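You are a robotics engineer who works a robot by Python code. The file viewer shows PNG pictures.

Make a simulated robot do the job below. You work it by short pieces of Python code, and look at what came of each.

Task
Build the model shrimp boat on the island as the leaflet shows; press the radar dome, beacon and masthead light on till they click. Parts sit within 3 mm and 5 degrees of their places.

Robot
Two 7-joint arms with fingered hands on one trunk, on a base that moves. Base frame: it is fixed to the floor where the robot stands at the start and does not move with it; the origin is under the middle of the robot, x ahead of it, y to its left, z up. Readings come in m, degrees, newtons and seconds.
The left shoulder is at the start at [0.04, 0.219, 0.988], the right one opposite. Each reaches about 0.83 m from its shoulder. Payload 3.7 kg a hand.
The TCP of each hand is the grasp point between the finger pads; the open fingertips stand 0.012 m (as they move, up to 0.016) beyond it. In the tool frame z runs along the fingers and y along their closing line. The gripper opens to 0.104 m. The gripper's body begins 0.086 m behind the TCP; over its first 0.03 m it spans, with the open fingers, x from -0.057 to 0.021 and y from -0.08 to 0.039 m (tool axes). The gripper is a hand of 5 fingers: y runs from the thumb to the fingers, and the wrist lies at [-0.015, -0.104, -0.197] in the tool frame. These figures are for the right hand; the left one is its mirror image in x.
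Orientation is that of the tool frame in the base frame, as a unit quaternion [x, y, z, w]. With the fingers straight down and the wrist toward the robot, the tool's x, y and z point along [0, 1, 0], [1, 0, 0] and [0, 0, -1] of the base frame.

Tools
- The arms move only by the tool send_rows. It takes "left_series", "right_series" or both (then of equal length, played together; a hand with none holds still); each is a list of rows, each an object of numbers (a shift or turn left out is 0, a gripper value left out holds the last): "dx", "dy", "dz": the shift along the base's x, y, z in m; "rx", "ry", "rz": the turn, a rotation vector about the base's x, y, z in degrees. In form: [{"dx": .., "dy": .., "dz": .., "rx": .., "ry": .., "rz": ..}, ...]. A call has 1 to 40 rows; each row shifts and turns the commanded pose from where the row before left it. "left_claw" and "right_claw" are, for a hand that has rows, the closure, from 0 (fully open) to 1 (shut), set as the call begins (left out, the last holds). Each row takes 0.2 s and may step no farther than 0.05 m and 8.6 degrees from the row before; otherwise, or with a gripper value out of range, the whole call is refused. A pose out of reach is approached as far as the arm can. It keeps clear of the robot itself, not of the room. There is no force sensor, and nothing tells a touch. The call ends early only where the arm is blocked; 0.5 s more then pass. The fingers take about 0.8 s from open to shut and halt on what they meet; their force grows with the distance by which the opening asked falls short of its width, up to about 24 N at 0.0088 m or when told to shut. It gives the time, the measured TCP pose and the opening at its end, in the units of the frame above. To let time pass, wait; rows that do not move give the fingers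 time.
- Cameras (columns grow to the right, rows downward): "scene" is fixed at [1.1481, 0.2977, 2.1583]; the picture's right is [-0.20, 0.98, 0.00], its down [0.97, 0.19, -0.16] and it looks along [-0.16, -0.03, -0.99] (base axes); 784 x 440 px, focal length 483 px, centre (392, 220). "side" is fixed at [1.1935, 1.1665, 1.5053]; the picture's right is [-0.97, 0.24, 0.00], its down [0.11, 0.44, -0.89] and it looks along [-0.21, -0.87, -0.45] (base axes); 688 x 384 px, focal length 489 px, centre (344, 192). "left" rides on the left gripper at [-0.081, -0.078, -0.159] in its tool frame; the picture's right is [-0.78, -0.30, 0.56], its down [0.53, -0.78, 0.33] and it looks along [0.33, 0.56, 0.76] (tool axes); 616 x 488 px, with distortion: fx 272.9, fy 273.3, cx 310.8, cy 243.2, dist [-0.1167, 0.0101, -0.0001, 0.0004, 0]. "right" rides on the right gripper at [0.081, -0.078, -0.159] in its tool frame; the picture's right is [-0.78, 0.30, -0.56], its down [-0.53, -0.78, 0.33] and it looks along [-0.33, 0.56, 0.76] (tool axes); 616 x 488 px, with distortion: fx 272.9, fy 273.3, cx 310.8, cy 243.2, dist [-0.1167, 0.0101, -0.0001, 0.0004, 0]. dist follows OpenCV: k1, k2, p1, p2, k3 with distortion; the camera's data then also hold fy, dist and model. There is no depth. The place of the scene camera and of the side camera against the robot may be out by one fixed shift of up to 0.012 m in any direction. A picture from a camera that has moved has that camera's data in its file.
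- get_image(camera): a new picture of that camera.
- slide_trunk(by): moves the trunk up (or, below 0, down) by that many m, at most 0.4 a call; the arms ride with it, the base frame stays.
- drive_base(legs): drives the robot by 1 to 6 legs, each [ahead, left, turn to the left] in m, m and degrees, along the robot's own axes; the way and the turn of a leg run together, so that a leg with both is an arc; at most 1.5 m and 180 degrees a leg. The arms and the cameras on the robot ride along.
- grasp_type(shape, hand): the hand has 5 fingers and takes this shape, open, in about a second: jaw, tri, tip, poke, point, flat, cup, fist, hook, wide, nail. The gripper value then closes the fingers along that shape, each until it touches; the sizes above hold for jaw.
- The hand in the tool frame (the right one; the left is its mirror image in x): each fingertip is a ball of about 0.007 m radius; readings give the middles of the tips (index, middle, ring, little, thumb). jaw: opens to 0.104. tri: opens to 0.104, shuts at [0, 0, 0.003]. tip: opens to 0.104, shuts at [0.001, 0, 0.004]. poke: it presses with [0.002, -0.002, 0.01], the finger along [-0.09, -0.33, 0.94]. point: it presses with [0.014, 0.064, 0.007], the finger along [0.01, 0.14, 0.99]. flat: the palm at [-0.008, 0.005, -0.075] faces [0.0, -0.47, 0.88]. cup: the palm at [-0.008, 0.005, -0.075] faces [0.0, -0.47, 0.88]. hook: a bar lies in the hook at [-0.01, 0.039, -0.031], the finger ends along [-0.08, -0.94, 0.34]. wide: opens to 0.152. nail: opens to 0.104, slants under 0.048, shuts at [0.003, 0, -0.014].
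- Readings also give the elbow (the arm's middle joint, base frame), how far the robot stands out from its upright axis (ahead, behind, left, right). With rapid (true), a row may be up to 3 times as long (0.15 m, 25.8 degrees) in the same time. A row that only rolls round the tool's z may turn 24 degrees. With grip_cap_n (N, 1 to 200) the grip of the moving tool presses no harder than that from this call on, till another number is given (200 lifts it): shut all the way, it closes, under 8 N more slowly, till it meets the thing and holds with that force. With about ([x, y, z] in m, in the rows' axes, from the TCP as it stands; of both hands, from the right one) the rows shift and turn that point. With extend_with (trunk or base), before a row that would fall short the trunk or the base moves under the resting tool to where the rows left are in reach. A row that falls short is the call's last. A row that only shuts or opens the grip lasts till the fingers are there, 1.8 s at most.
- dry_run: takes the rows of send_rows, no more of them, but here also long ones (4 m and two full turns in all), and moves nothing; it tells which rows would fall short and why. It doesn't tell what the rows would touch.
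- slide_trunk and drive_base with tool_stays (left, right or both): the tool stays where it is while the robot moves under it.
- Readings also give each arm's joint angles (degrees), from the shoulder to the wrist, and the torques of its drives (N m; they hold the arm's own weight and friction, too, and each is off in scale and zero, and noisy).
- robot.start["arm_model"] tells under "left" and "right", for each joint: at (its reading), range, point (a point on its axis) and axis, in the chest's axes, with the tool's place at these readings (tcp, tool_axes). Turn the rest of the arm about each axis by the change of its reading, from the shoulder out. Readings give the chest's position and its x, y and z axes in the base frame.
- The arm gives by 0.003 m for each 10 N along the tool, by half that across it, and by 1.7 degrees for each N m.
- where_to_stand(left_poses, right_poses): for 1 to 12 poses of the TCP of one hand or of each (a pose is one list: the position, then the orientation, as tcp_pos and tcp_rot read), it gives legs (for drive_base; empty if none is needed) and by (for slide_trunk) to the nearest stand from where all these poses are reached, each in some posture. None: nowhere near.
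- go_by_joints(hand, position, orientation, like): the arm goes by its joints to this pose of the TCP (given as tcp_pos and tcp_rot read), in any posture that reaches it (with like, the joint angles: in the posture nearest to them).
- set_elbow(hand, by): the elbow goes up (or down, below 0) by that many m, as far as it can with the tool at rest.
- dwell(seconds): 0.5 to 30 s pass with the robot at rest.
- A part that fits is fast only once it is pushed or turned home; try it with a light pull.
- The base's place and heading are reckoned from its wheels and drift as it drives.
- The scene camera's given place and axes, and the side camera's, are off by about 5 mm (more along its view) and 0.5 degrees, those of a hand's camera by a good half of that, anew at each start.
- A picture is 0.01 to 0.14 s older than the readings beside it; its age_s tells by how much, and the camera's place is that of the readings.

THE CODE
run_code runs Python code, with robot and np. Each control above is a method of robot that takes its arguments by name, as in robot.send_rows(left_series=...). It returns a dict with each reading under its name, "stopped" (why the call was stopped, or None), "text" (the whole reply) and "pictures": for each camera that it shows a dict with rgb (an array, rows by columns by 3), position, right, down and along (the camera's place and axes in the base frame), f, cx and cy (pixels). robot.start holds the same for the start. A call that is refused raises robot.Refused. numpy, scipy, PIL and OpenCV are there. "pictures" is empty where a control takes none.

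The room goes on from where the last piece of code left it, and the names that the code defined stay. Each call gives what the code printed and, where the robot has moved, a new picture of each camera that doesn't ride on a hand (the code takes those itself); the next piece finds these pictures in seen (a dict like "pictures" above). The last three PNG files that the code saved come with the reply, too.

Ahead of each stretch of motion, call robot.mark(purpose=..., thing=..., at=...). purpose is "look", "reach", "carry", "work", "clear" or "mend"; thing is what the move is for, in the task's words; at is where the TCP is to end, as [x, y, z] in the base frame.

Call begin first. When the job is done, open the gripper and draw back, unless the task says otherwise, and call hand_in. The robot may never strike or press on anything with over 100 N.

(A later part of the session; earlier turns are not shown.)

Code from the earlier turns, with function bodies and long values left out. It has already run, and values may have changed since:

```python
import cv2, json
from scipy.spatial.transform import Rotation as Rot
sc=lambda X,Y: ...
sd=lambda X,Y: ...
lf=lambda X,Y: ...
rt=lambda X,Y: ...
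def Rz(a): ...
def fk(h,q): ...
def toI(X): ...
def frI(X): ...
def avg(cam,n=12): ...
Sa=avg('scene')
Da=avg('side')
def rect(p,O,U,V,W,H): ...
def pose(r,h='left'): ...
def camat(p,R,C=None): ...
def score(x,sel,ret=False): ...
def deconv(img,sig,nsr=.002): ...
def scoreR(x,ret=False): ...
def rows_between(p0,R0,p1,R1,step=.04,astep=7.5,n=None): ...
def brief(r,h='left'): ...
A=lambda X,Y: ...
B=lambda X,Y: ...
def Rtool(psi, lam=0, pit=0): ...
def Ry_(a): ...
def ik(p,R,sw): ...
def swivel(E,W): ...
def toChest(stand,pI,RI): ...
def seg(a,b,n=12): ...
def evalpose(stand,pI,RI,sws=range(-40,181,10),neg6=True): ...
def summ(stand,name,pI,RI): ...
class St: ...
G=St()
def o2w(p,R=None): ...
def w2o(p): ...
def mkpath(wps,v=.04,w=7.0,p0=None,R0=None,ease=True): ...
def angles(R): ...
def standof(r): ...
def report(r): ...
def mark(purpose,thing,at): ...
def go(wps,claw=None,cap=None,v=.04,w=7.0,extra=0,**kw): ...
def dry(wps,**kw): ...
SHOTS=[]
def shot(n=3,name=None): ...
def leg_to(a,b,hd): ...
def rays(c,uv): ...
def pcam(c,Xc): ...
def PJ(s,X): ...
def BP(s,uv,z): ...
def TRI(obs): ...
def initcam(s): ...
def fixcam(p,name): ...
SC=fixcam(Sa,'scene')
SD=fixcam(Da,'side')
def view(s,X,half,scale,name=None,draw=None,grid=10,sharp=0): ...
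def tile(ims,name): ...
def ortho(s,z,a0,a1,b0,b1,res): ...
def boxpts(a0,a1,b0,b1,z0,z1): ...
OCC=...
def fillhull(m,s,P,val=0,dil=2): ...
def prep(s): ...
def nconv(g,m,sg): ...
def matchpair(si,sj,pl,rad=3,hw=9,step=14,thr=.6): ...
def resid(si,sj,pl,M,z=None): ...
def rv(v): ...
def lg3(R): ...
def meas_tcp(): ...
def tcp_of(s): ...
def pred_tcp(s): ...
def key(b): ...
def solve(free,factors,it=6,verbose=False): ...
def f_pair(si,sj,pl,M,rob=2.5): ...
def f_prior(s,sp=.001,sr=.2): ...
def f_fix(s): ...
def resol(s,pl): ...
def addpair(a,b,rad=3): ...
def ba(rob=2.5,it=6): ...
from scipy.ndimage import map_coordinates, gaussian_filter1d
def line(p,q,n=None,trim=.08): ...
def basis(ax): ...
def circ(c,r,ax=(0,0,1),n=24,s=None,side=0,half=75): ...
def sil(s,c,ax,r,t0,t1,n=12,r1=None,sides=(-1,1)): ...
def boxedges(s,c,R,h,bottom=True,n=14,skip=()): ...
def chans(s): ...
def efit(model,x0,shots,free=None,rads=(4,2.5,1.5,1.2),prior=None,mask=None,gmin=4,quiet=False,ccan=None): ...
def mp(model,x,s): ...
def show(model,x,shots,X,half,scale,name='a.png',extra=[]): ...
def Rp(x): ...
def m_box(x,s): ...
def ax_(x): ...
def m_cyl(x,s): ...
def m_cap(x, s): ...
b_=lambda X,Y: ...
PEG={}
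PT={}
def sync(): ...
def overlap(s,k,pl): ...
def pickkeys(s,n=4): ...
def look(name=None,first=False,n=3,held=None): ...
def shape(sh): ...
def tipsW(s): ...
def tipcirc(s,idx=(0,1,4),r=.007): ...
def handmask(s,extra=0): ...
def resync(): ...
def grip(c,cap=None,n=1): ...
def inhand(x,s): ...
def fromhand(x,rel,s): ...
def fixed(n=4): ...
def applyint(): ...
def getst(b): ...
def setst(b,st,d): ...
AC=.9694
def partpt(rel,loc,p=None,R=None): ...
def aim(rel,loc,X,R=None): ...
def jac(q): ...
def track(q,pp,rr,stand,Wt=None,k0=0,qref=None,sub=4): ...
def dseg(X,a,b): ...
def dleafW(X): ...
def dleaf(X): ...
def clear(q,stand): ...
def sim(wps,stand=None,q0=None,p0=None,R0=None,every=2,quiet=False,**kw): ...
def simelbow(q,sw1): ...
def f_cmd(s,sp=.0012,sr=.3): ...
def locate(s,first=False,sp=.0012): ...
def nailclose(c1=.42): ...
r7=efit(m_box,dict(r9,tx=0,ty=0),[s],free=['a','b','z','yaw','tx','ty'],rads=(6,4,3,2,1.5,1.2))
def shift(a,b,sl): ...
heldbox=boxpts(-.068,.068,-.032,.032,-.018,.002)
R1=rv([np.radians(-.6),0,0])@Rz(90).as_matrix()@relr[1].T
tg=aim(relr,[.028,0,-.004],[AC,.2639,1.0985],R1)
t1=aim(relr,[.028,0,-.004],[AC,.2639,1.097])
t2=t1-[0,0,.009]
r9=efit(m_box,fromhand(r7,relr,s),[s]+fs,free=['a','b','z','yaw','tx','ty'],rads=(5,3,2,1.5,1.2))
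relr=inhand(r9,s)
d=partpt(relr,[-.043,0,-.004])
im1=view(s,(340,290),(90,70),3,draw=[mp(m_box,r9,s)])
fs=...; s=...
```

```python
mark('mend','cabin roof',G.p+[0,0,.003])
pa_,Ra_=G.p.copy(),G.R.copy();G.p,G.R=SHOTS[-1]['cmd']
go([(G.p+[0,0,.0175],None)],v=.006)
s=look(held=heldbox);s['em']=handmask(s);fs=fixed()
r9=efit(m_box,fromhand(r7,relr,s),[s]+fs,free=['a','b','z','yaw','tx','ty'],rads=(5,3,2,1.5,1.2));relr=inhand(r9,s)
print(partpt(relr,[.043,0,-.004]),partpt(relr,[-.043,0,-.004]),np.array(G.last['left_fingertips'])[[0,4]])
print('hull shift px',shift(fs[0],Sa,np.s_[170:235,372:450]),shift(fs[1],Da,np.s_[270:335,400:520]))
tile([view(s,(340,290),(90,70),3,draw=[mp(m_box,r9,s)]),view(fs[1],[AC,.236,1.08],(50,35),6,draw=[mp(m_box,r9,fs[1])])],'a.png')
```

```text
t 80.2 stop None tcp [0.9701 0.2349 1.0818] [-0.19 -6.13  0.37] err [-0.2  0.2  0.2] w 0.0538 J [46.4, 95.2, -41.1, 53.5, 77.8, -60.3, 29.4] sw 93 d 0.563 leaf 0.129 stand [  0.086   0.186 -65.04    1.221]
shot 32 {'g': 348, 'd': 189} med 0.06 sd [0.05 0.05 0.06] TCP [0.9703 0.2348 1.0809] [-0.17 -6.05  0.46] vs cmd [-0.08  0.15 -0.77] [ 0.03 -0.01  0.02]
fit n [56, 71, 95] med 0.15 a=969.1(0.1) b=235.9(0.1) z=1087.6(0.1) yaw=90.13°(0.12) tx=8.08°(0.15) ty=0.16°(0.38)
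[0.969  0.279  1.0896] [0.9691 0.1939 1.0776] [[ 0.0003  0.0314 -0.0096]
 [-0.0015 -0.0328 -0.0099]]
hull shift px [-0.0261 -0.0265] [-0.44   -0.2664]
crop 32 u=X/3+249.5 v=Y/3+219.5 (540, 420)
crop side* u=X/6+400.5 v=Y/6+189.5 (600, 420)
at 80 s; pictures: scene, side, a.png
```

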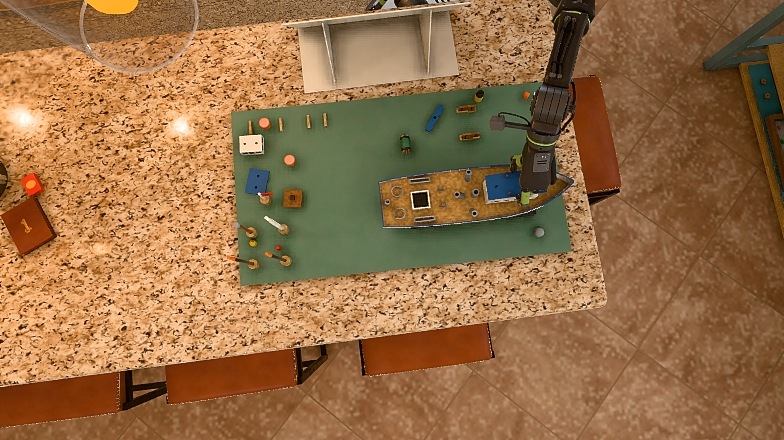

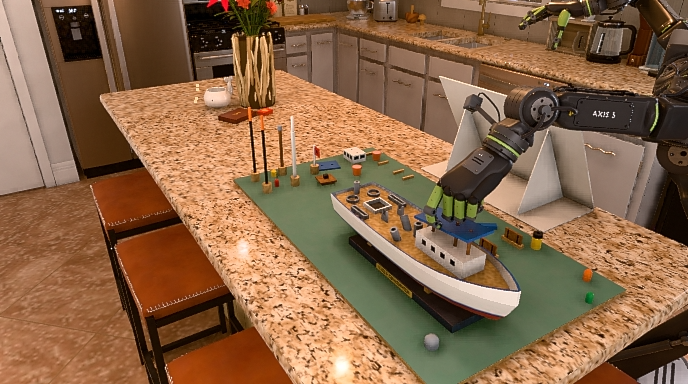

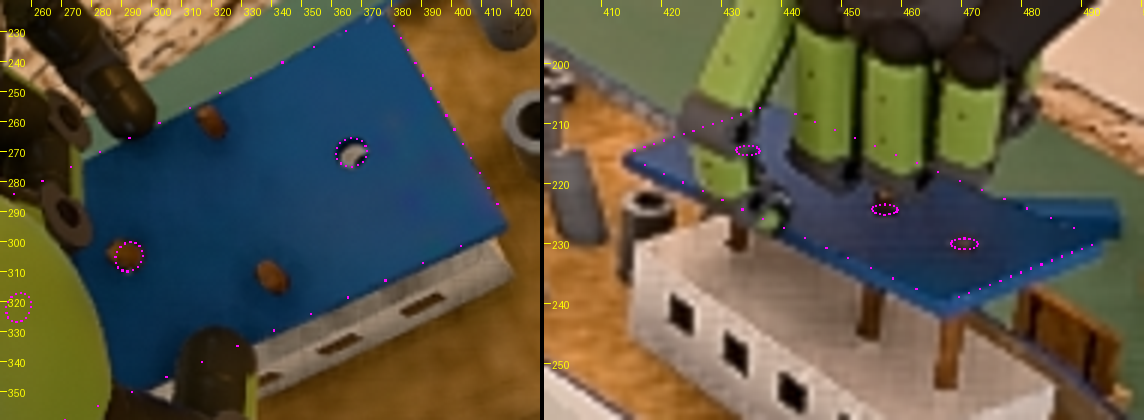

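```python
go([(G.p+[0,0,.004],None)],v=.002)
s=look(held=heldbox);s['em']=handmask(s)
r9=efit(m_box,fromhand(r7,relr,s),[s],free=['a','b','z','yaw','tx','ty'],rads=(5,3,2,1.5,1.2))
grip(.38,200)
s=look(held=heldbox);s['em']=handmask(s);fs=fixed()
r9=efit(m_box,dict(r9,tx=np.radians(7),z=r9['z']-.003),[s]+fs,free=['a','b','z','yaw','tx','ty'],rads=(5,3,2,1.5,1.2))
tile([view(s,(350,290),(100,80),3,draw=[mp(m_box,r9,s)]),view(fs[1],[AC,.236,1.08],(50,35),6,draw=[mp(m_box,r9,fs[1])])],'a.png')
```

```text
t 81.6 stop None tcp [0.9701 0.233  1.0849] [-0.19 -6.13  0.37] err [-0.1 -1.9  0. ] w 0.0538 J [46.8, 95.1, -40.1, 53.5, 77.1, -61.2, 29.1] sw 95 d 0.563 leaf 0.129 stand [  0.086   0.186 -65.04    1.221]
shot 33 {'g': 342, 'd': 185} med 0.06 sd [0.05 0.05 0.06] TCP [0.9701 0.2343 1.0855] [-0.21 -6.11  0.46] vs cmd [-0.19 -0.6   0.67] [-0.06  0.01 -0.04]
fit n [57] med 0.14 a=969.2(0.2) b=235.9(0.1) z=1091.0(0.4) yaw=89.25°(0.21) tx=9.07°(0.61) ty=-0.17°(0.51)
t 82.9 stop None tcp [0.9701 0.2335 1.0849] [-0.09 -6.06  0.46] err [ 0.  -0.8 -0.6] w 0.064 J [46.7, 95.1, -40.1, 53.4, 77.0, -61.2, 29.1] sw 95 d 0.563 leaf 0.129 stand [  0.086   0.186 -65.038   1.221]
tips [[0.0001, 0.0375, -0.0019], [0.0096, -0.004, -0.0502], [0.0245, -0.0072, -0.0599], [0.0367, -0.0074, -0.0657], [-0.0009, -0.0387, -0.0028]]
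shot 34 {'g': 339, 'd': 180} med 0.06 sd [0.05 0.05 0.06] TCP [0.97   0.2346 1.0855] [-0.17 -6.07  0.47] vs cmd [-0.09  0.37 -0.04] [ 0.04 -0.01  0.03]
fit n [57, 71, 91] med 0.16 a=969.8(0.1) b=236.1(0.1) z=1090.0(0.2) yaw=92.71°(0.15) tx=9.18°(0.18) ty=4.47°(0.44)
crop 34 u=X/3+249.5 v=Y/3+209.5 (600, 480)
crop side* u=X/6+400.5 v=Y/6+189.5 (600, 420)
at 83 s; pictures: scene, side, a.png
```

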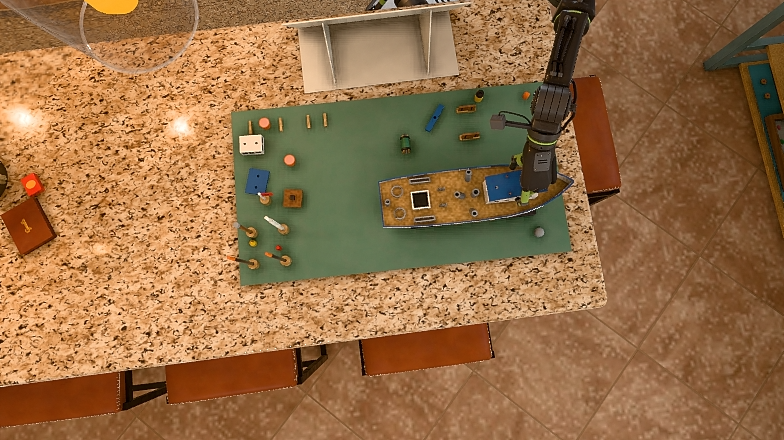

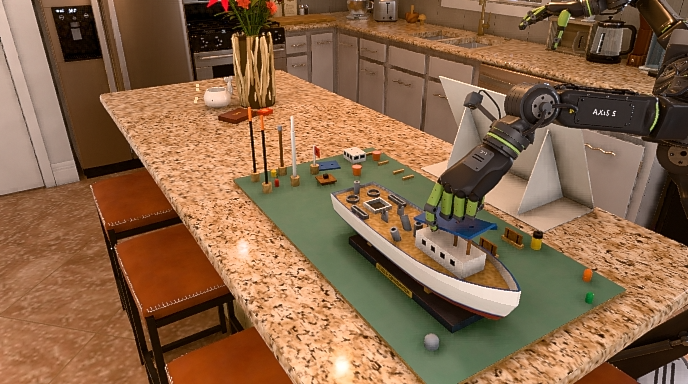

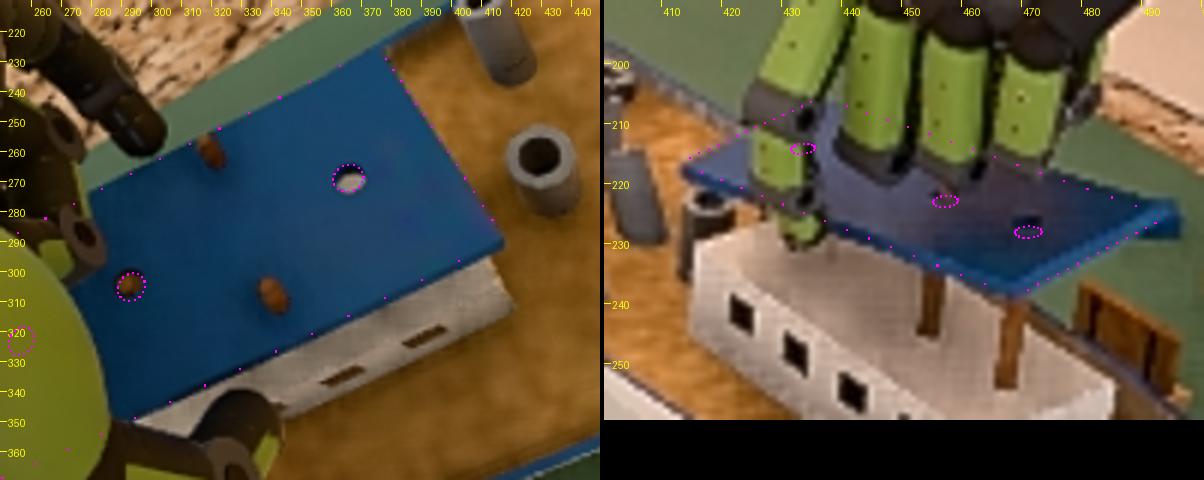

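```python
mS=np.ones((384,688),np.uint8);cv2.fillPoly(mS,[np.array([(423,190),(423,222),(428,232),(436,232),(437,218),(450,222),(473,222),(484,210),(484,190)],np.int32)],0)
mC=np.ones((440,784),np.uint8);cv2.fillPoly(mC,[np.array([(518,150),(518,208),(558,208),(560,150)],np.int32)],0)
for t0 in (9,13,16):
    rr_=efit(m_box,dict(r9,tx=np.radians(t0),z=1.0905),[s]+fs,free=['a','b','z','yaw','tx','ty'],rads=(3,2,1.5,1.2),mask={'side*':mS,'scene*':mC})
r9=rr_
for k in (.043,.013,-.043): print(np.array([r9['a'],r9['b'],r9['z']])+Rp(r9)@[k,0,-.004])
pg=np.vstack([circ([p['a'],p['b'],p['z']],.0028)[0] for p in PEG.values()])
tile([view(s,(350,290),(80,70),4,draw=[mp(m_box,r9,s),pg]),view(fs[1],[AC,.236,1.085],(45,28),10,draw=[mp(m_box,r9,fs[1]),pg])],'a.png')
```

```text
fit n [59, 45, 54] med 0.14 a=970.0(0.1) b=236.1(0.1) z=1089.8(0.2) yaw=92.61°(0.16) tx=9.15°(0.18) ty=4.95°(0.37)
fit n [61, 45, 49] med 0.12 a=970.0(0.1) b=235.6(0.1) z=1091.4(0.2) yaw=92.56°(0.15) tx=11.42°(0.16) ty=4.67°(0.39)
fit n [61, 45, 49] med 0.12 a=970.0(0.1) b=235.6(0.1) z=1091.4(0.2) yaw=92.56°(0.15) tx=11.42°(0.16) ty=4.67°(0.39)
[0.9681 0.2785 1.0962]
[0.9692 0.2491 1.0902]
[0.9712 0.1943 1.0789]
crop 34 u=X/4+269.5 v=Y/4+219.5 (640, 560)
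crop side* u=X/10+405.5 v=Y/10+194.5 (900, 560)
at 83 s; pictures: a.png
```

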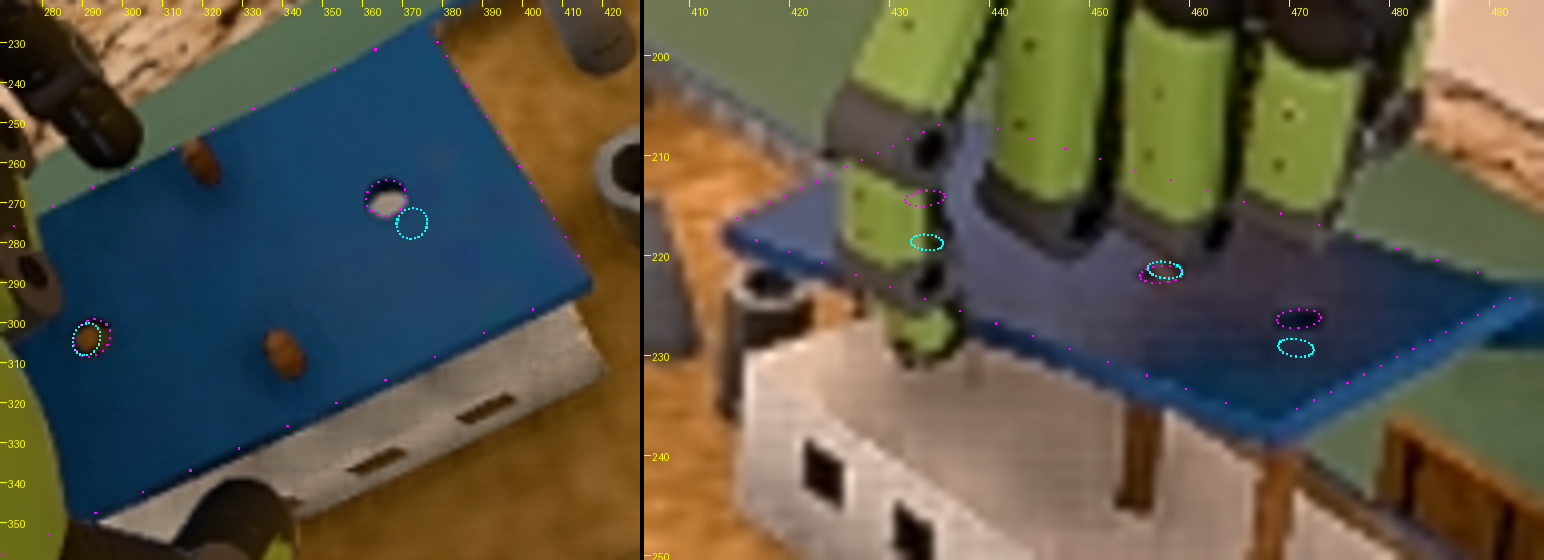

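```python
Rpl=Rp(r9);Rg=Rpl@np.diag([1,-1,-1.])@rv([np.radians(-1.0),0,0])
cg=np.array([r9['a'],r9['b'],r9['z']])+Rpl@[.028,0,-.002];tg=cg-Rg@[0,0,.003];print(tg,angles(Rg))
pre=tg+[0,0,.026]
sim([(G.p+[0,0,.02],None),(pre,Rg),(tg,Rg)],quiet=True)
mark('mend','cabin roof',tg)
go([(G.p+[0,.002,.02],None),(pre,Rg)],claw=.2,v=.012,w=4)
shape('tri')
go([(tg,Rg)],claw=.34,v=.008)
s=look(held=heldbox+[-.028,0,.008]);s['em']=handmask(s);fs=fixed()
r9=efit(m_box,r9,[s],free=['a','b','z','yaw','tx','ty'],rads=(3,2,1.5,1.2))
print('tips in plate frame',np.round((tipsW(s)[[0,1,4]]-[r9['a'],r9['b'],r9['z']])@Rp(r9)*1e3,1))
tile([view(s,(360,290),(100,80),3.2,draw=[mp(m_box,r9,s),tipcirc(s,r=.005)]),view(fs[1],[AC,.246,1.085],(45,28),8,draw=[mp(m_box,r9,fs[1])])],'a.png')
```

```text
[0.969  0.2628 1.0981] [ 2.78 11.62 -3.15]
rows 5 min clear [0.066 0.089 0.277 0.297] min margin [ 98.  56. 114.  39.  95.  31. 146.] max d 0.585 end q [ 64.  80. -29.  43.  38. -82.  17.] sw 124
t 85.0 stop None tcp [0.9687 0.2628 1.1241] [ 2.78 11.69 -3.52] err [-0.3 -0.   0. ] w 0.083 J [71.2, 78.6, -27.5, 42.8, 31.9, -86.0, 13.2] sw 133 d 0.583 leaf 0.068 stand [  0.086   0.186 -65.04    1.221]
tri 0.1011 [[-0.0076, 0.0587, 0.0032], [0.0091, 0.0526, 0.0043], [0.0236, -0.0067, -0.0551], [0.0357, -0.009, -0.0619], [0.0005, -0.0593, 0.0018]]
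t 87.4 stop None tcp [0.9687 0.2632 1.0984] [ 2.77 11.59 -3.45] err [-0.2  0.4  0.3] w 0.0678 J [60.8, 81.4, -27.0, 45.4, 39.5, -82.5, 17.6] sw 123 d 0.578 leaf 0.080 stand [  0.086   0.186 -65.04    1.221]
shot 35 {'g': 258, 'd': 196} med 0.10 sd [0.05 0.06 0.07] TCP [0.969  0.2641 1.0986] [ 2.77 11.59 -3.39] vs cmd [0.02 1.31 0.55] [-0.04  0.25 -0.01]
fit n [81] med 0.14 a=970.1(0.1) b=235.7(0.1) z=1091.4(0.3) yaw=92.54°(0.12) tx=11.03°(0.36) ty=5.53°(0.40)
tips in plate frame [[ 22.  -40.4  -1.6]
 [ 38.2 -40.5  -1.5]
 [ 29.4  42.8  -2.5]]
crop 35 u=X/3.2+259.5 v=Y/3.2+209.5 (640, 512)
crop side* u=X/8+409.5 v=Y/8+197.5 (720, 448)
at 87 s; pictures: scene, side, a.png
```

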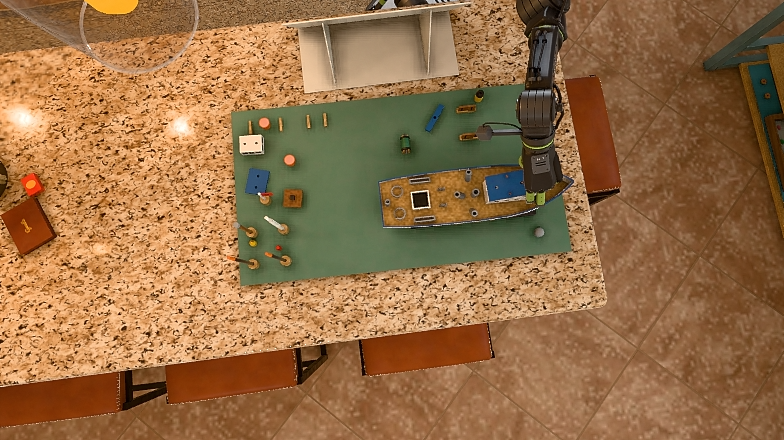

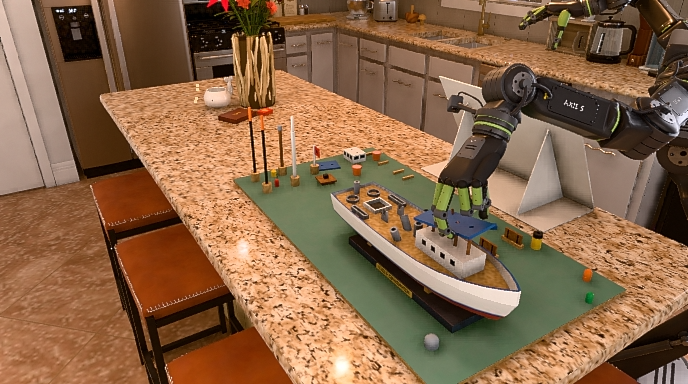

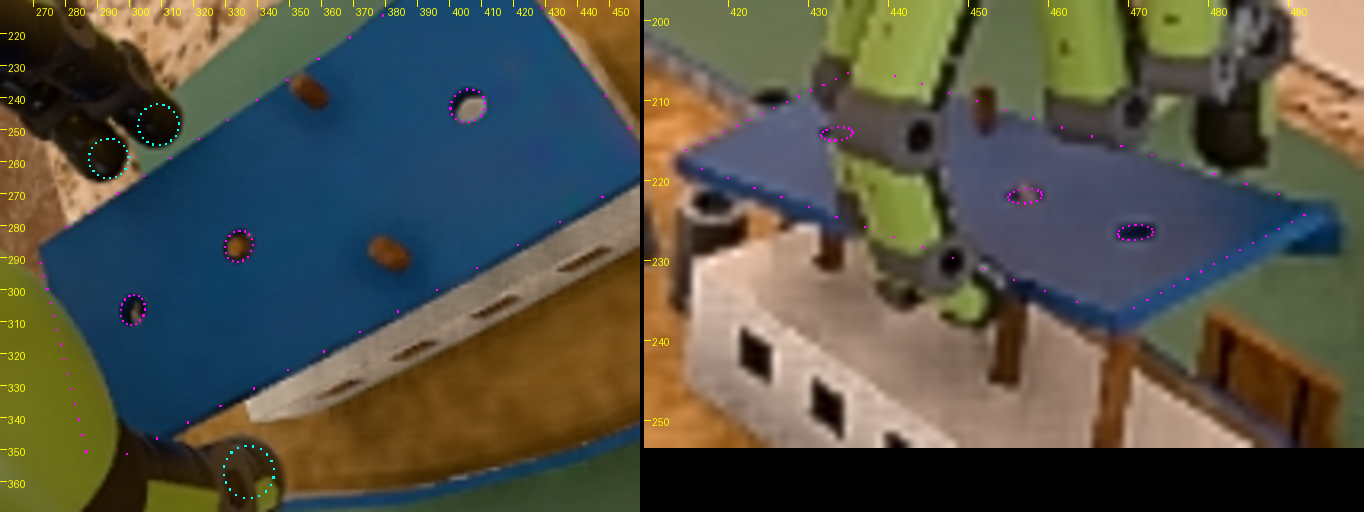

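```python
go([(G.p+G.R@[0,.0008,.0007],None)],claw=1,cap=8,extra=6)
print(np.array(G.last['left_fingertips'])[[0,1,4]])
hb=heldbox+[-.028,0,.010]
s=look(held=hb);s['em']=handmask(s);fs=fixed()
r9=efit(m_box,r9,[s]+fs,free=['a','b','z','yaw','tx','ty'],rads=(3,2,1.5,1.2));relr=inhand(r9,s)
print('tips in plate frame',np.round((tipsW(s)[[0,1,4]]-[r9['a'],r9['b'],r9['z']])@Rp(r9)*1e3,1))
print(partpt(relr,[.043,0,-.004]),partpt(relr,[.013,0,-.004]),partpt(relr,[-.043,0,-.004]))
tile([view(s,(360,290),(100,70),3.2,draw=[mp(m_box,r9,s),tipcirc(s,r=.005)]),view(fs[1],[AC,.246,1.085],(45,28),8,draw=[mp(m_box,r9,fs[1])])],'a.png')
```

```text
t 89.1 stop None tcp [0.9711 0.2635 1.0983] [ 2.78 11.53 -3.54] err [ 1.4 -0.8  0.4] w 0.0531 J [61.2, 81.1, -27.0, 44.9, 39.1, -82.3, 17.3] sw 124 d 0.579 leaf 0.079 stand [  0.086   0.186 -65.039   1.221]
[[-0.0091  0.034   0.0045]
 [ 0.008   0.0343  0.0045]
 [ 0.0005 -0.0352  0.0032]]
shot 36 {'g': 295, 'd': 222} med 0.09 sd [0.05 0.06 0.06] TCP [0.97   0.264  1.0978] [ 2.77 11.54 -3.37] vs cmd [ 0.28 -0.31 -0.08] [-0.05 -0.02  0.  ]
fit n [77, 75, 100] med 0.16 a=969.9(0.1) b=235.6(0.1) z=1091.5(0.1) yaw=92.27°(0.09) tx=11.06°(0.15) ty=4.25°(0.36)
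tips in plate frame [[ 20.2 -35.1  -3.6]
 [ 37.3 -35.4  -3.5]
 [ 29.5  34.1  -2.7]]
[0.9682 0.2785 1.0959] [0.9692 0.2491 1.0901] [0.971  0.1942 1.0792]
crop 36 u=X/3.2+259.5 v=Y/3.2+219.5 (640, 448)
crop side* u=X/8+409.5 v=Y/8+197.5 (720, 448)
at 89 s; pictures: scene, side, a.png
```

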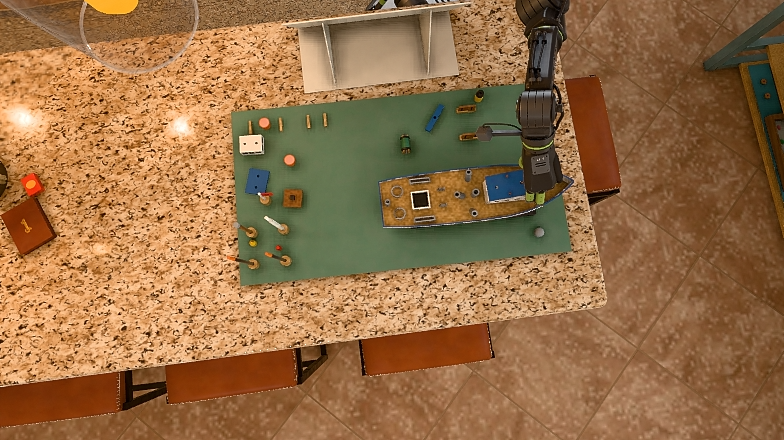

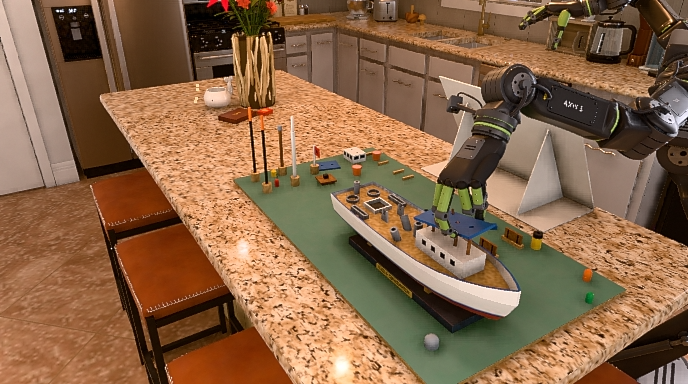

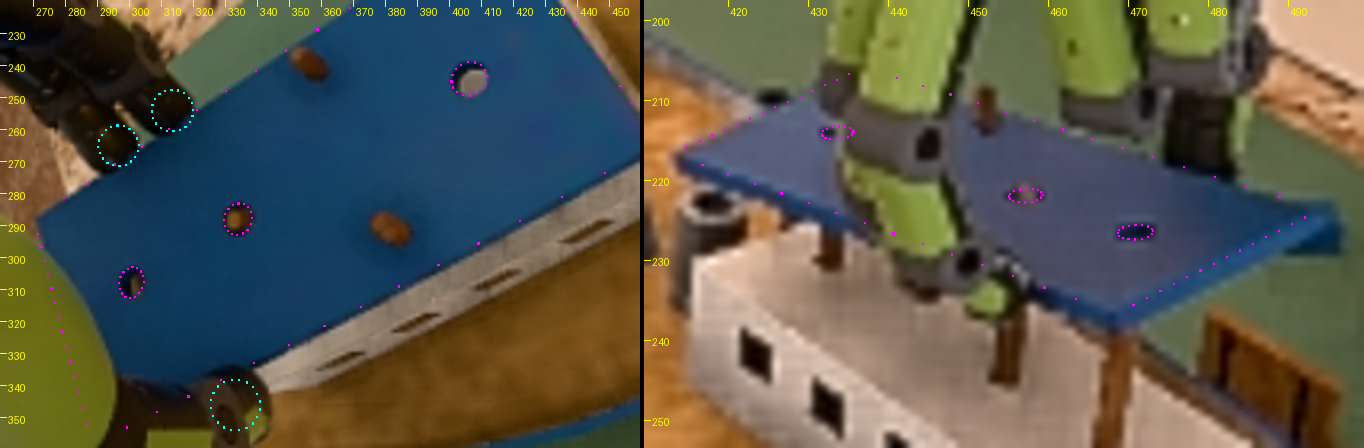

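```python
def meas_roof(rads=(3,2,1.5,1.2)):
    global s,fs,r9,relr
    s=look(held=hb);s['em']=handmask(s);fs=fixed()
    r9=efit(m_box,fromhand(r9,relr,s),[s]+fs,free=['a','b','z','yaw','tx','ty'],rads=rads);relr=inhand(r9,s)
    print(partpt(relr,[.043,0,-.004]),partpt(relr,[.013,0,-.004]),partpt(relr,[-.043,0,-.004]),relr[0])
R1=rv([np.radians(5.5),0,0])@Rz(90).as_matrix()@relr[1].T
mark('carry','cabin roof',[AC,.264,1.06])
go([(aim(relr,[.013,0,-.004],[AC,.2491,1.0935],R1),R1)],v=.002,w=2)
meas_roof()
```

```text
t 90.6 stop None tcp [0.971  0.2643 1.0996] [0.42 5.95 0.78] err [ 0.6 -0.4 -0.2] w 0.0455 J [45.7, 92.1, -30.4, 52.9, 60.4, -71.0, 25.4] sw 103 d 0.564 leaf 0.119 stand [  0.086   0.186 -65.037   1.221]
shot 37 {'g': 325, 'd': 173} med 0.08 sd [0.05 0.05 0.07] TCP [0.9716 0.2647 1.1001] [0.36 5.97 0.83] vs cmd [1.14 0.04 0.35] [ 0.18 -0.43  0.19]
fit n [44, 75, 98] med 0.23 a=970.7(0.1) b=235.8(0.1) z=1092.9(0.2) yaw=90.75°(0.15) tx=6.51°(0.21) ty=-2.42°(0.47)
[0.9702 0.279  1.0938] [0.9706 0.2492 1.0904] [0.9715 0.1936 1.0841] [-0.0295 -0.0012  0.0041]
at 91 s; pictures: scene, side
```

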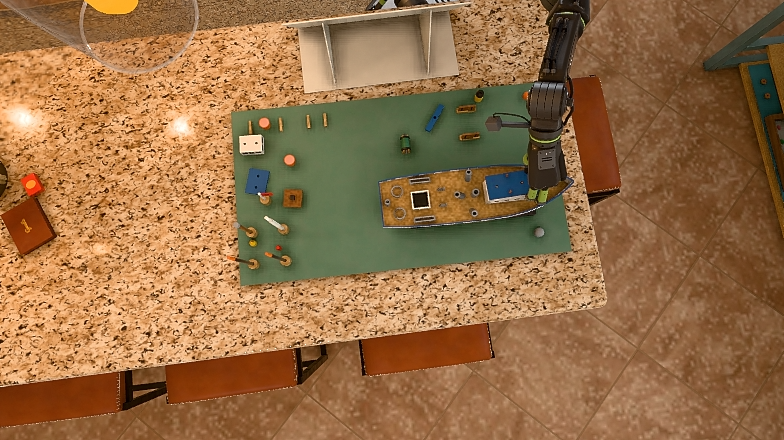

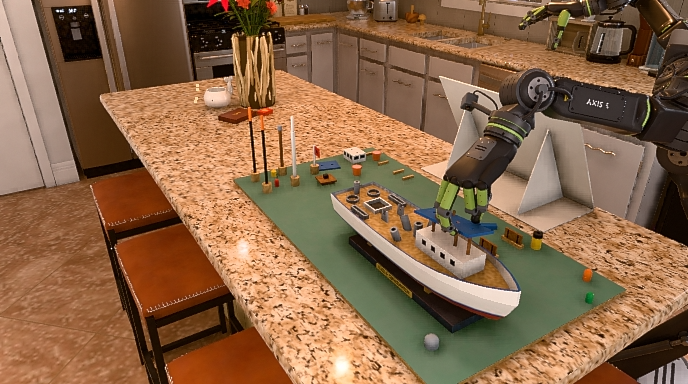

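```python
print(G.last['left_fingertips'])
for t0,ty0 in ((11,4),(11,-4),(6,8),(6,-8),(14,0)):
    rr_=efit(m_box,dict(r9,tx=np.radians(t0),ty=np.radians(ty0),z=1.091),[s]+fs,free=['a','b','z','yaw','tx','ty'],rads=(4,3,2,1.5,1.2))
tile([view(s,(360,290),(110,80),3.2,draw=[mp(m_box,rr_,s),tipcirc(s,r=.005)]),view(fs[1],[AC,.246,1.085],(45,32),8,draw=[mp(m_box,rr_,fs[1])])],'a.png')
```

```text
[[-0.009, 0.0317, 0.004], [0.0072, 0.0324, 0.0049], [0.0257, -0.0035, -0.0652], [0.0377, -0.0059, -0.0713], [-0.0011, -0.0252, 0.0028]]
fit n [72, 74, 98] med 0.19 a=968.9(0.1) b=235.8(0.1) z=1091.8(0.1) yaw=90.49°(0.11) tx=7.22°(0.19) ty=-2.64°(0.66)
fit n [81, 78, 103] med 0.14 a=969.1(0.1) b=235.7(0.0) z=1092.2(0.1) yaw=90.54°(0.09) tx=7.27°(0.13) ty=-10.57°(0.31)
fit n [81, 76, 103] med 0.15 a=969.1(0.1) b=235.7(0.0) z=1092.2(0.1) yaw=90.55°(0.09) tx=7.18°(0.14) ty=-10.08°(0.32)
fit n [81, 78, 103] med 0.14 a=969.1(0.1) b=235.7(0.0) z=1092.2(0.1) yaw=90.54°(0.09) tx=7.27°(0.13) ty=-10.56°(0.31)
fit n [69, 76, 100] med 0.20 a=969.1(0.1) b=235.6(0.1) z=1091.2(0.1) yaw=90.64°(0.12) tx=8.75°(0.17) ty=-8.13°(0.47)
crop 37 u=X/3.2+249.5 v=Y/3.2+209.5 (704, 512)
crop side* u=X/8+409.5 v=Y/8+193.5 (720, 512)
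at 91 s; pictures: a.png
```

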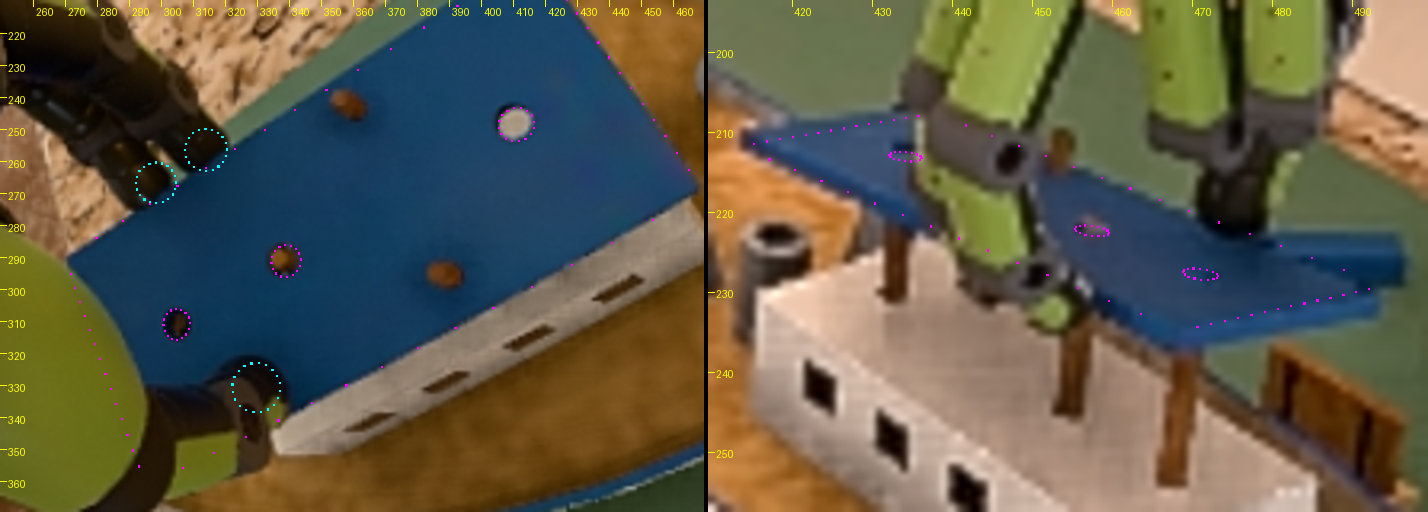

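```python
r9=efit(m_box,dict(r9,tx=np.radians(7),ty=np.radians(-10),z=1.092),[s]+fs,free=['a','b','z','yaw','tx','ty'],rads=(3,2,1.5,1.2),quiet=True)
mark('mend','cabin roof',G.p)
grip(.33,200)
def multi(model,x,shots,starts,free,rads=(4,3,2,1.5,1.2),mask=None):
    best=None
    for d in starts:
        y=efit(model,dict(x,**d),shots,free=free,rads=rads,quiet=True,mask=mask);sc_=0
        for k in shots:
            P,T=[np.vstack([c[i] for c in model(y,k)]) for i in(0,1)];u=PJ(k,P);t=PJ(k,P+T*1e-4)-u;t/=np.linalg.norm(t,axis=1)[:,None];n_=np.stack([-t[:,1],t[:,0]],1);ok=np.isfinite(u).all(1);u,n_=u[ok],n_[ok]
            g=np.linalg.norm([map_coordinates(c,(u+n_*.7).T[::-1],order=1)-map_coordinates(c,(u-n_*.7).T[::-1],order=1) for c in chans(k)],axis=0);sc_+=np.minimum(g,30).sum()
        if best is None or sc_>best[0]: best=(sc_,y)
    return efit(model,best[1],shots,free=free,rads=(1.2,),mask=mask)
def roof_now(zs,txs=(8,),tys=(0,)):
    global s,fs,r9
    s=look(held=hb);s['em']=handmask(s);fs=fixed()
    r9=multi(m_box,r9,[s]+fs,[dict(z=z,tx=np.radians(a),ty=np.radians(b)) for z in zs for a in txs for b in tys],['a','b','z','yaw','tx','ty'])
    print([np.round(np.array([r9['a'],r9['b'],r9['z']])+Rp(r9)@[k,0,-.004],4).tolist() for k in (.043,.013,-.043)])
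    tile([view(s,(360,290),(110,75),2.8,draw=[mp(m_box,r9,s),tipcirc(s,r=.005)]),view(fs[1],[AC,.246,r9['z']],(45,30),7,draw=[mp(m_box,r9,fs[1])])],'a.png')
roof_now((1.091,1.086),(8,11),(0,-7,5))
```

```text
t 91.8 stop None tcp [0.9703 0.2631 1.0982] [0.33 5.98 0.62] err [-1.3 -1.7 -1.9] w 0.069 J [45.6, 92.0, -30.6, 53.0, 60.5, -71.1, 25.5] sw 103 d 0.564 leaf 0.119 stand [  0.086   0.186 -65.039   1.221]
tips [[-0.0091, 0.042, 0.0039], [0.0082, 0.0419, 0.0046], [0.0245, -0.0065, -0.0543], [0.0358, -0.0084, -0.0623], [-0.0007, -0.0432, 0.0031]]
shot 38 {'g': 423, 'd': 258} med 0.07 sd [0.04 0.05 0.05] TCP [0.9704 0.2642 1.0988] [0.32 6.02 0.56] vs cmd [-1.21 -0.54 -1.33] [ 0.05  0.27 -0.03]
fit n [87, 85, 98] med 0.19 a=969.4(0.1) b=235.8(0.1) z=1090.9(0.1) yaw=90.52°(0.10) tx=9.12°(0.15) ty=-7.92°(0.30)
[[0.969, 0.2789, 1.0937], [0.9696, 0.2492, 1.089], [0.9708, 0.194, 1.0802]]
crop 38 u=X/2.8+249.5 v=Y/2.8+214.5 (616, 420)
crop side* u=X/7+410.5 v=Y/7+191.5 (630, 420)
at 92 s; pictures: scene, side, a.png
```

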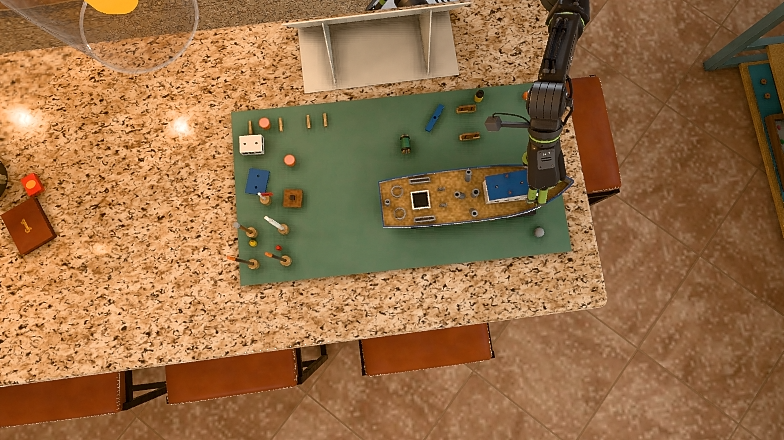

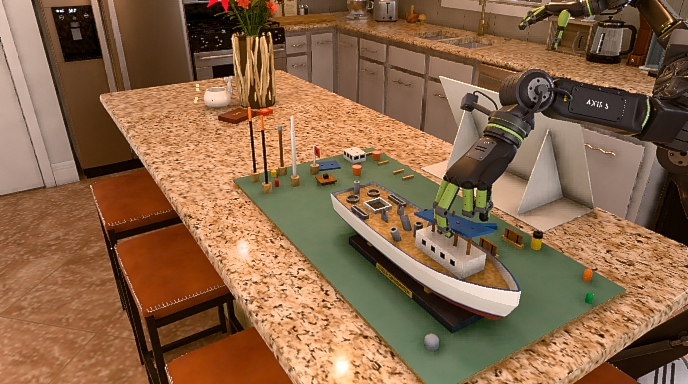

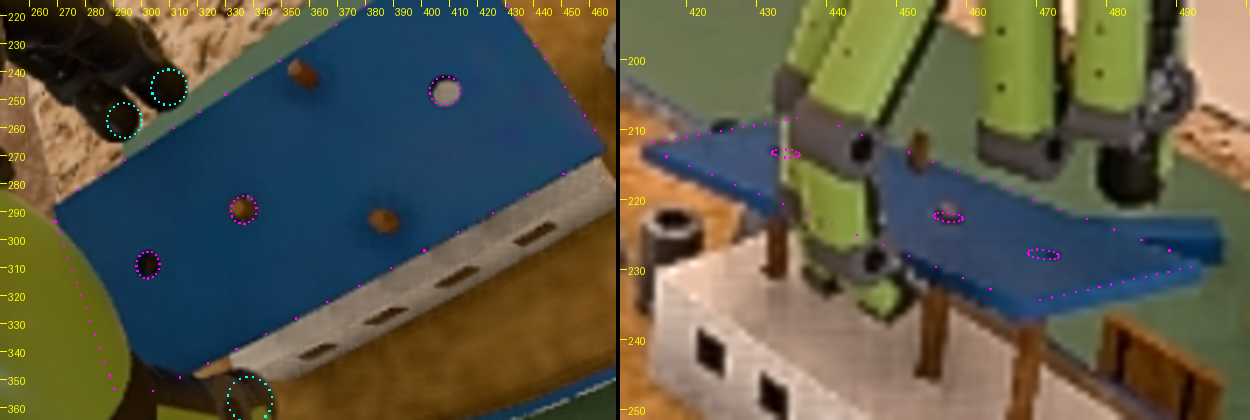

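```python
Rg=Rtool(0,2,.5)
go([(G.p+[0,0,.019],None)],v=.01)
mark('work','cabin roof',[AC,.2639,1.09])
go([([AC+.0005,.2639,1.114],Rg)],claw=.84,v=.004,w=2,extra=1)
go([([AC+.0005,.2639,1.102],Rg)],v=.003);print(np.array(G.last['left_fingertips'])[[0,1,4]])
hb=heldbox+[-.028,0,.017]
roof_now((1.091,1.087,1.084),(8,4),(0,-5))
```

```text
t 92.6 stop None tcp [0.9704 0.2635 1.1183] [0.34 6.07 0.55] err [-0.  -0.7  0.5] w 0.069 J [50.0, 89.1, -25.0, 51.4, 53.4, -76.2, 21.6] sw 113 d 0.567 leaf 0.110 stand [  0.086   0.186 -65.04    1.221]
t 94.1 stop None tcp [0.97   0.2629 1.1144] [-0.15  2.19  0.67] err [ 0.1 -1.   0.4] w 0.0168 J [46.7, 92.8, -28.7, 51.8, 63.3, -71.3, 23.5] sw 106 d 0.566 leaf 0.122 stand [  0.086   0.186 -65.04    1.221]
t 95.5 stop None tcp [0.9684 0.2643 1.1028] [-0.15  2.19  0.67] err [-1.5  0.4  0.8] w 0.0162 J [45.1, 94.6, -33.2, 52.9, 67.7, -67.9, 25.5] sw 99 d 0.564 leaf 0.127 stand [  0.086   0.186 -65.04    1.221]
[[-0.0096  0.0148  0.0036]
 [ 0.009   0.0159  0.0047]
 [-0.0007 -0.0156  0.0032]]
shot 39 {'g': 351, 'd': 176} med 0.07 sd [0.05 0.05 0.07] TCP [0.9695 0.2642 1.1025] [-0.16  2.16  0.66] vs cmd [-0.44  0.33  0.51] [ 0.16 -0.16 -0.14]
fit n [71, 83, 104] med 0.13 a=969.8(0.1) b=235.8(0.1) z=1088.7(0.1) yaw=90.97°(0.10) tx=8.46°(0.13) ty=2.36°(0.35)
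[[0.969, 0.2789, 1.0911], [0.9694, 0.2492, 1.0866], [0.9702, 0.1938, 1.0784]]
crop 39 u=X/2.8+249.5 v=Y/2.8+214.5 (616, 420)
crop side* u=X/7+409.5 v=Y/7+193.5 (630, 420)
at 96 s; pictures: scene, side, a.png
```

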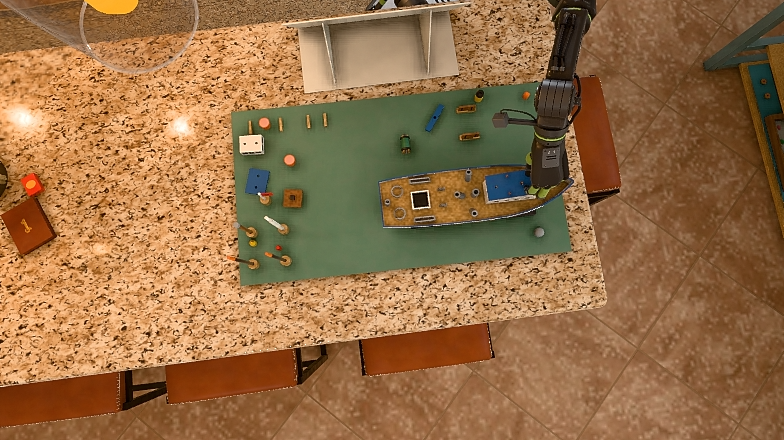

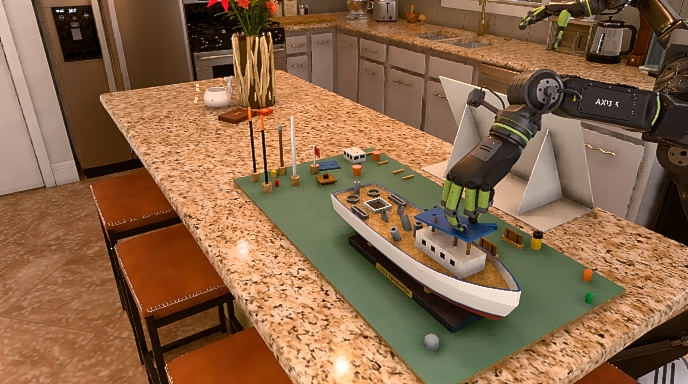

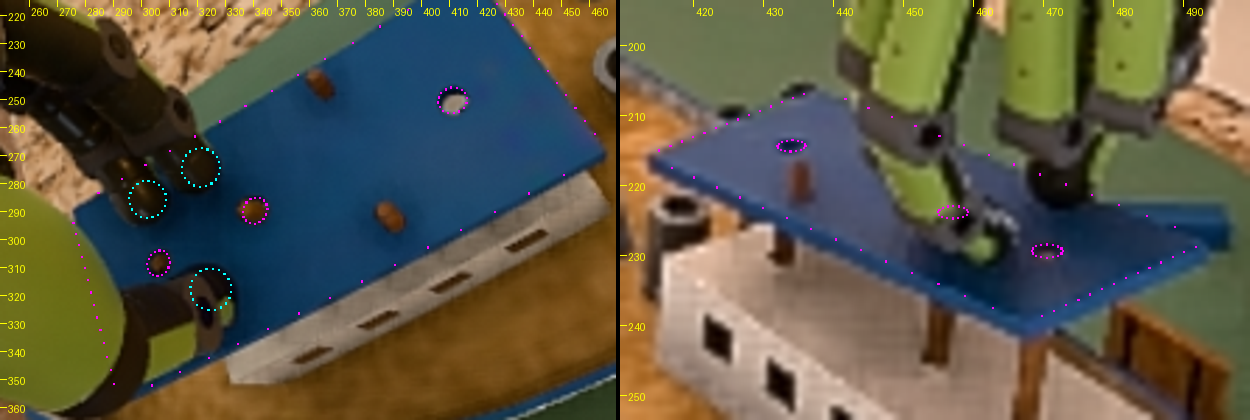

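```python
go([(G.p-[0,0,.009],Rz(-1.2).as_matrix()@G.R)],v=.0025)
roof_now((1.08,1.078,1.0537),(8,4,0),(2,))
```

```text
t 96.8 stop None tcp [0.9685 0.2634 1.0929] [-1.13  1.74  0.42] err [-1.  -0.8 -0.6] w 0.0162 J [44.4, 95.4, -35.9, 52.9, 71.1, -65.4, 24.9] sw 96 d 0.564 leaf 0.129 stand [  0.086   0.187 -65.041   1.221]
shot 40 {'g': 365, 'd': 199} med 0.07 sd [0.05 0.05 0.06] TCP [0.9695 0.2638 1.0934] [-1.2   1.79  0.42] vs cmd [-0.01 -0.43 -0.09] [-0.37  0.25  0.16]
fit n [68, 96, 94] med 0.16 a=969.6(0.1) b=235.6(0.1) z=1054.2(0.1) yaw=89.82°(0.12) tx=-0.07°(0.17) ty=0.09°(0.33)
[[0.9698, 0.2786, 1.0501], [0.9697, 0.2486, 1.0501], [0.9695, 0.1926, 1.0502]]
crop 40 u=X/2.8+249.5 v=Y/2.8+214.5 (616, 420)
crop side* u=X/7+407.5 v=Y/7+210.5 (630, 420)
at 97 s; pictures: scene, side, a.png
```

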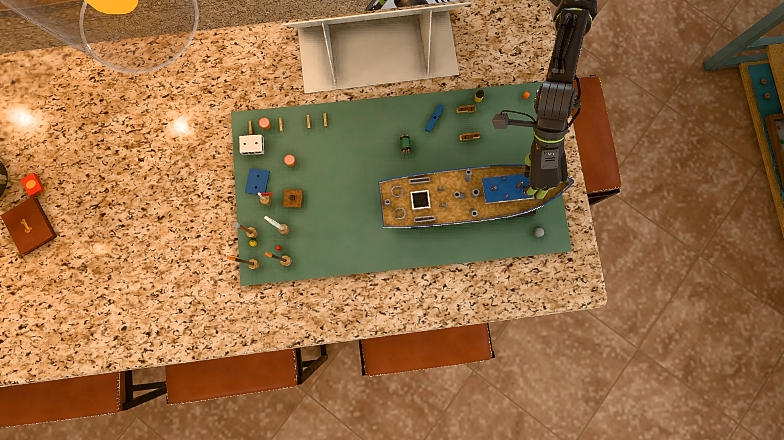

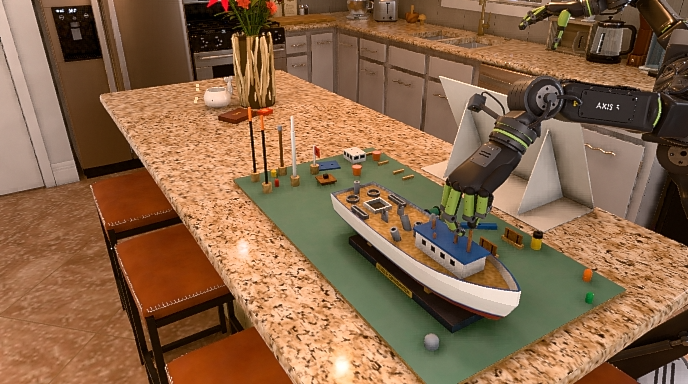

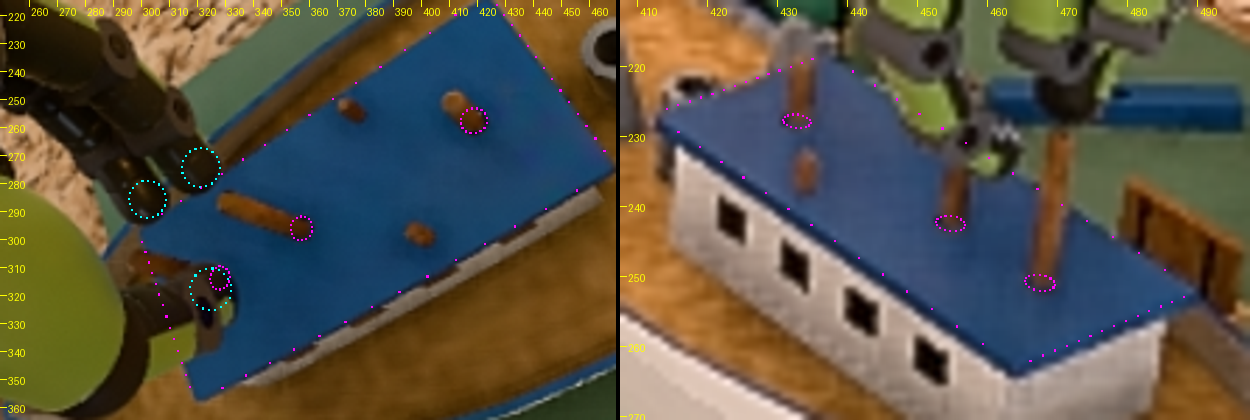

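```python
ROOF=dict(r9);ZR=ROOF['z']
def m_peg(x,s):
    y=dict(x,z=x['z0']+x['H'],near=1,f0=.9,f1=.1);return m_cyl(y,s)
LP={}
for n,sg in (('green',1),('red',-1)):
    X=BP(s,[(375,255.5) if sg>0 else (399,299.5)],ZR)[0]
    LP[n]=efit(m_peg,dict(a=X[0],b=X[1],z0=ZR,H=.009,r=.0021),[s,fs[1]] if sg>0 else [s],free=['a','b','H','r'],rads=(2,1.5,1.2))
    print(np.round((np.array([LP[n]['a'],LP[n]['b'],ZR])-[ROOF['a'],ROOF['b'],ZR])@Rp(ROOF)*1e3,2))
ims=[view(s,[LP[n]['a'],LP[n]['b'],ZR+.005],12,12,draw=[mp(m_peg,LP[n],s)]) for n in LP]
for n in ('green','beacon'): PT[n]=efit(m_cap,PT[n],[SHOTS[1],SC,SD],rads=(2,1.5,1.2),prior=dict(z=.002))
PT['funnel']=efit(m_cyl,PT['funnel'],[SHOTS[1],SC,SD],rads=(2,1.5,1.2))
ims.append(view(SHOTS[3],[PT['green']['a'],PT['green']['b'],.942],14,10,draw=[mp(m_cap,PT['green'],SHOTS[3])]))
ims.append(view(SHOTS[3],[PT['funnel']['a'],PT['funnel']['b'],.95],24,6,draw=[mp(m_cyl,PT['funnel'],SHOTS[3])]))
tile(ims,'a.png')
print(robot.where_to_stand(left_poses=[list(w2o([1.0685,.318,.945]))+list(Rot.from_matrix(Rz(G.yaw).as_matrix()@Rtool(-55)).as_quat())])['text'])
```

```text
fit n [47, 56] med 0.10 a=990.2(0.2) b=218.9(0.1) H=11.2(0.3) r=2.5(0.0)
[-16.62 -20.64   0.01]
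fit n [45] med 0.14 a=951.4(0.2) b=219.8(0.1) H=7.9(0.7) r=2.3(0.1)
[-15.78  18.14  -0.05]
crop 40 u=X/12+361.5 v=Y/12+240.5 (288, 288)
crop 40 u=X/12+383.5 v=Y/12+283.5 (288, 288)
fit n [42, 42, 42] med 0.14 a=759.2(0.2) b=384.7(0.2) z=932.3(0.3) r=6.1(0.1) H=19.0(0.6)
fit n [41, 42, 42] med 0.12 a=704.8(0.1) b=343.2(0.1) z=933.5(0.4) r=7.0(0.1) H=23.3(0.7)
fit n [48, 48, 48] med 0.12 a=694.6(0.1) b=217.0(0.1) z=967.9(0.6) r=9.9(0.1) H=35.2(0.8)
crop 3 u=X/10+270.5 v=Y/10+283.5 (280, 280)
crop 3 u=X/6+350.5 v=Y/6+453.5 (288, 204)
legs: [[-0.45, 0.975, 0.0], [0.0, 0.0, -60.0]]
by: 0.0
at 97 s; pictures: scene, side, a.png
```

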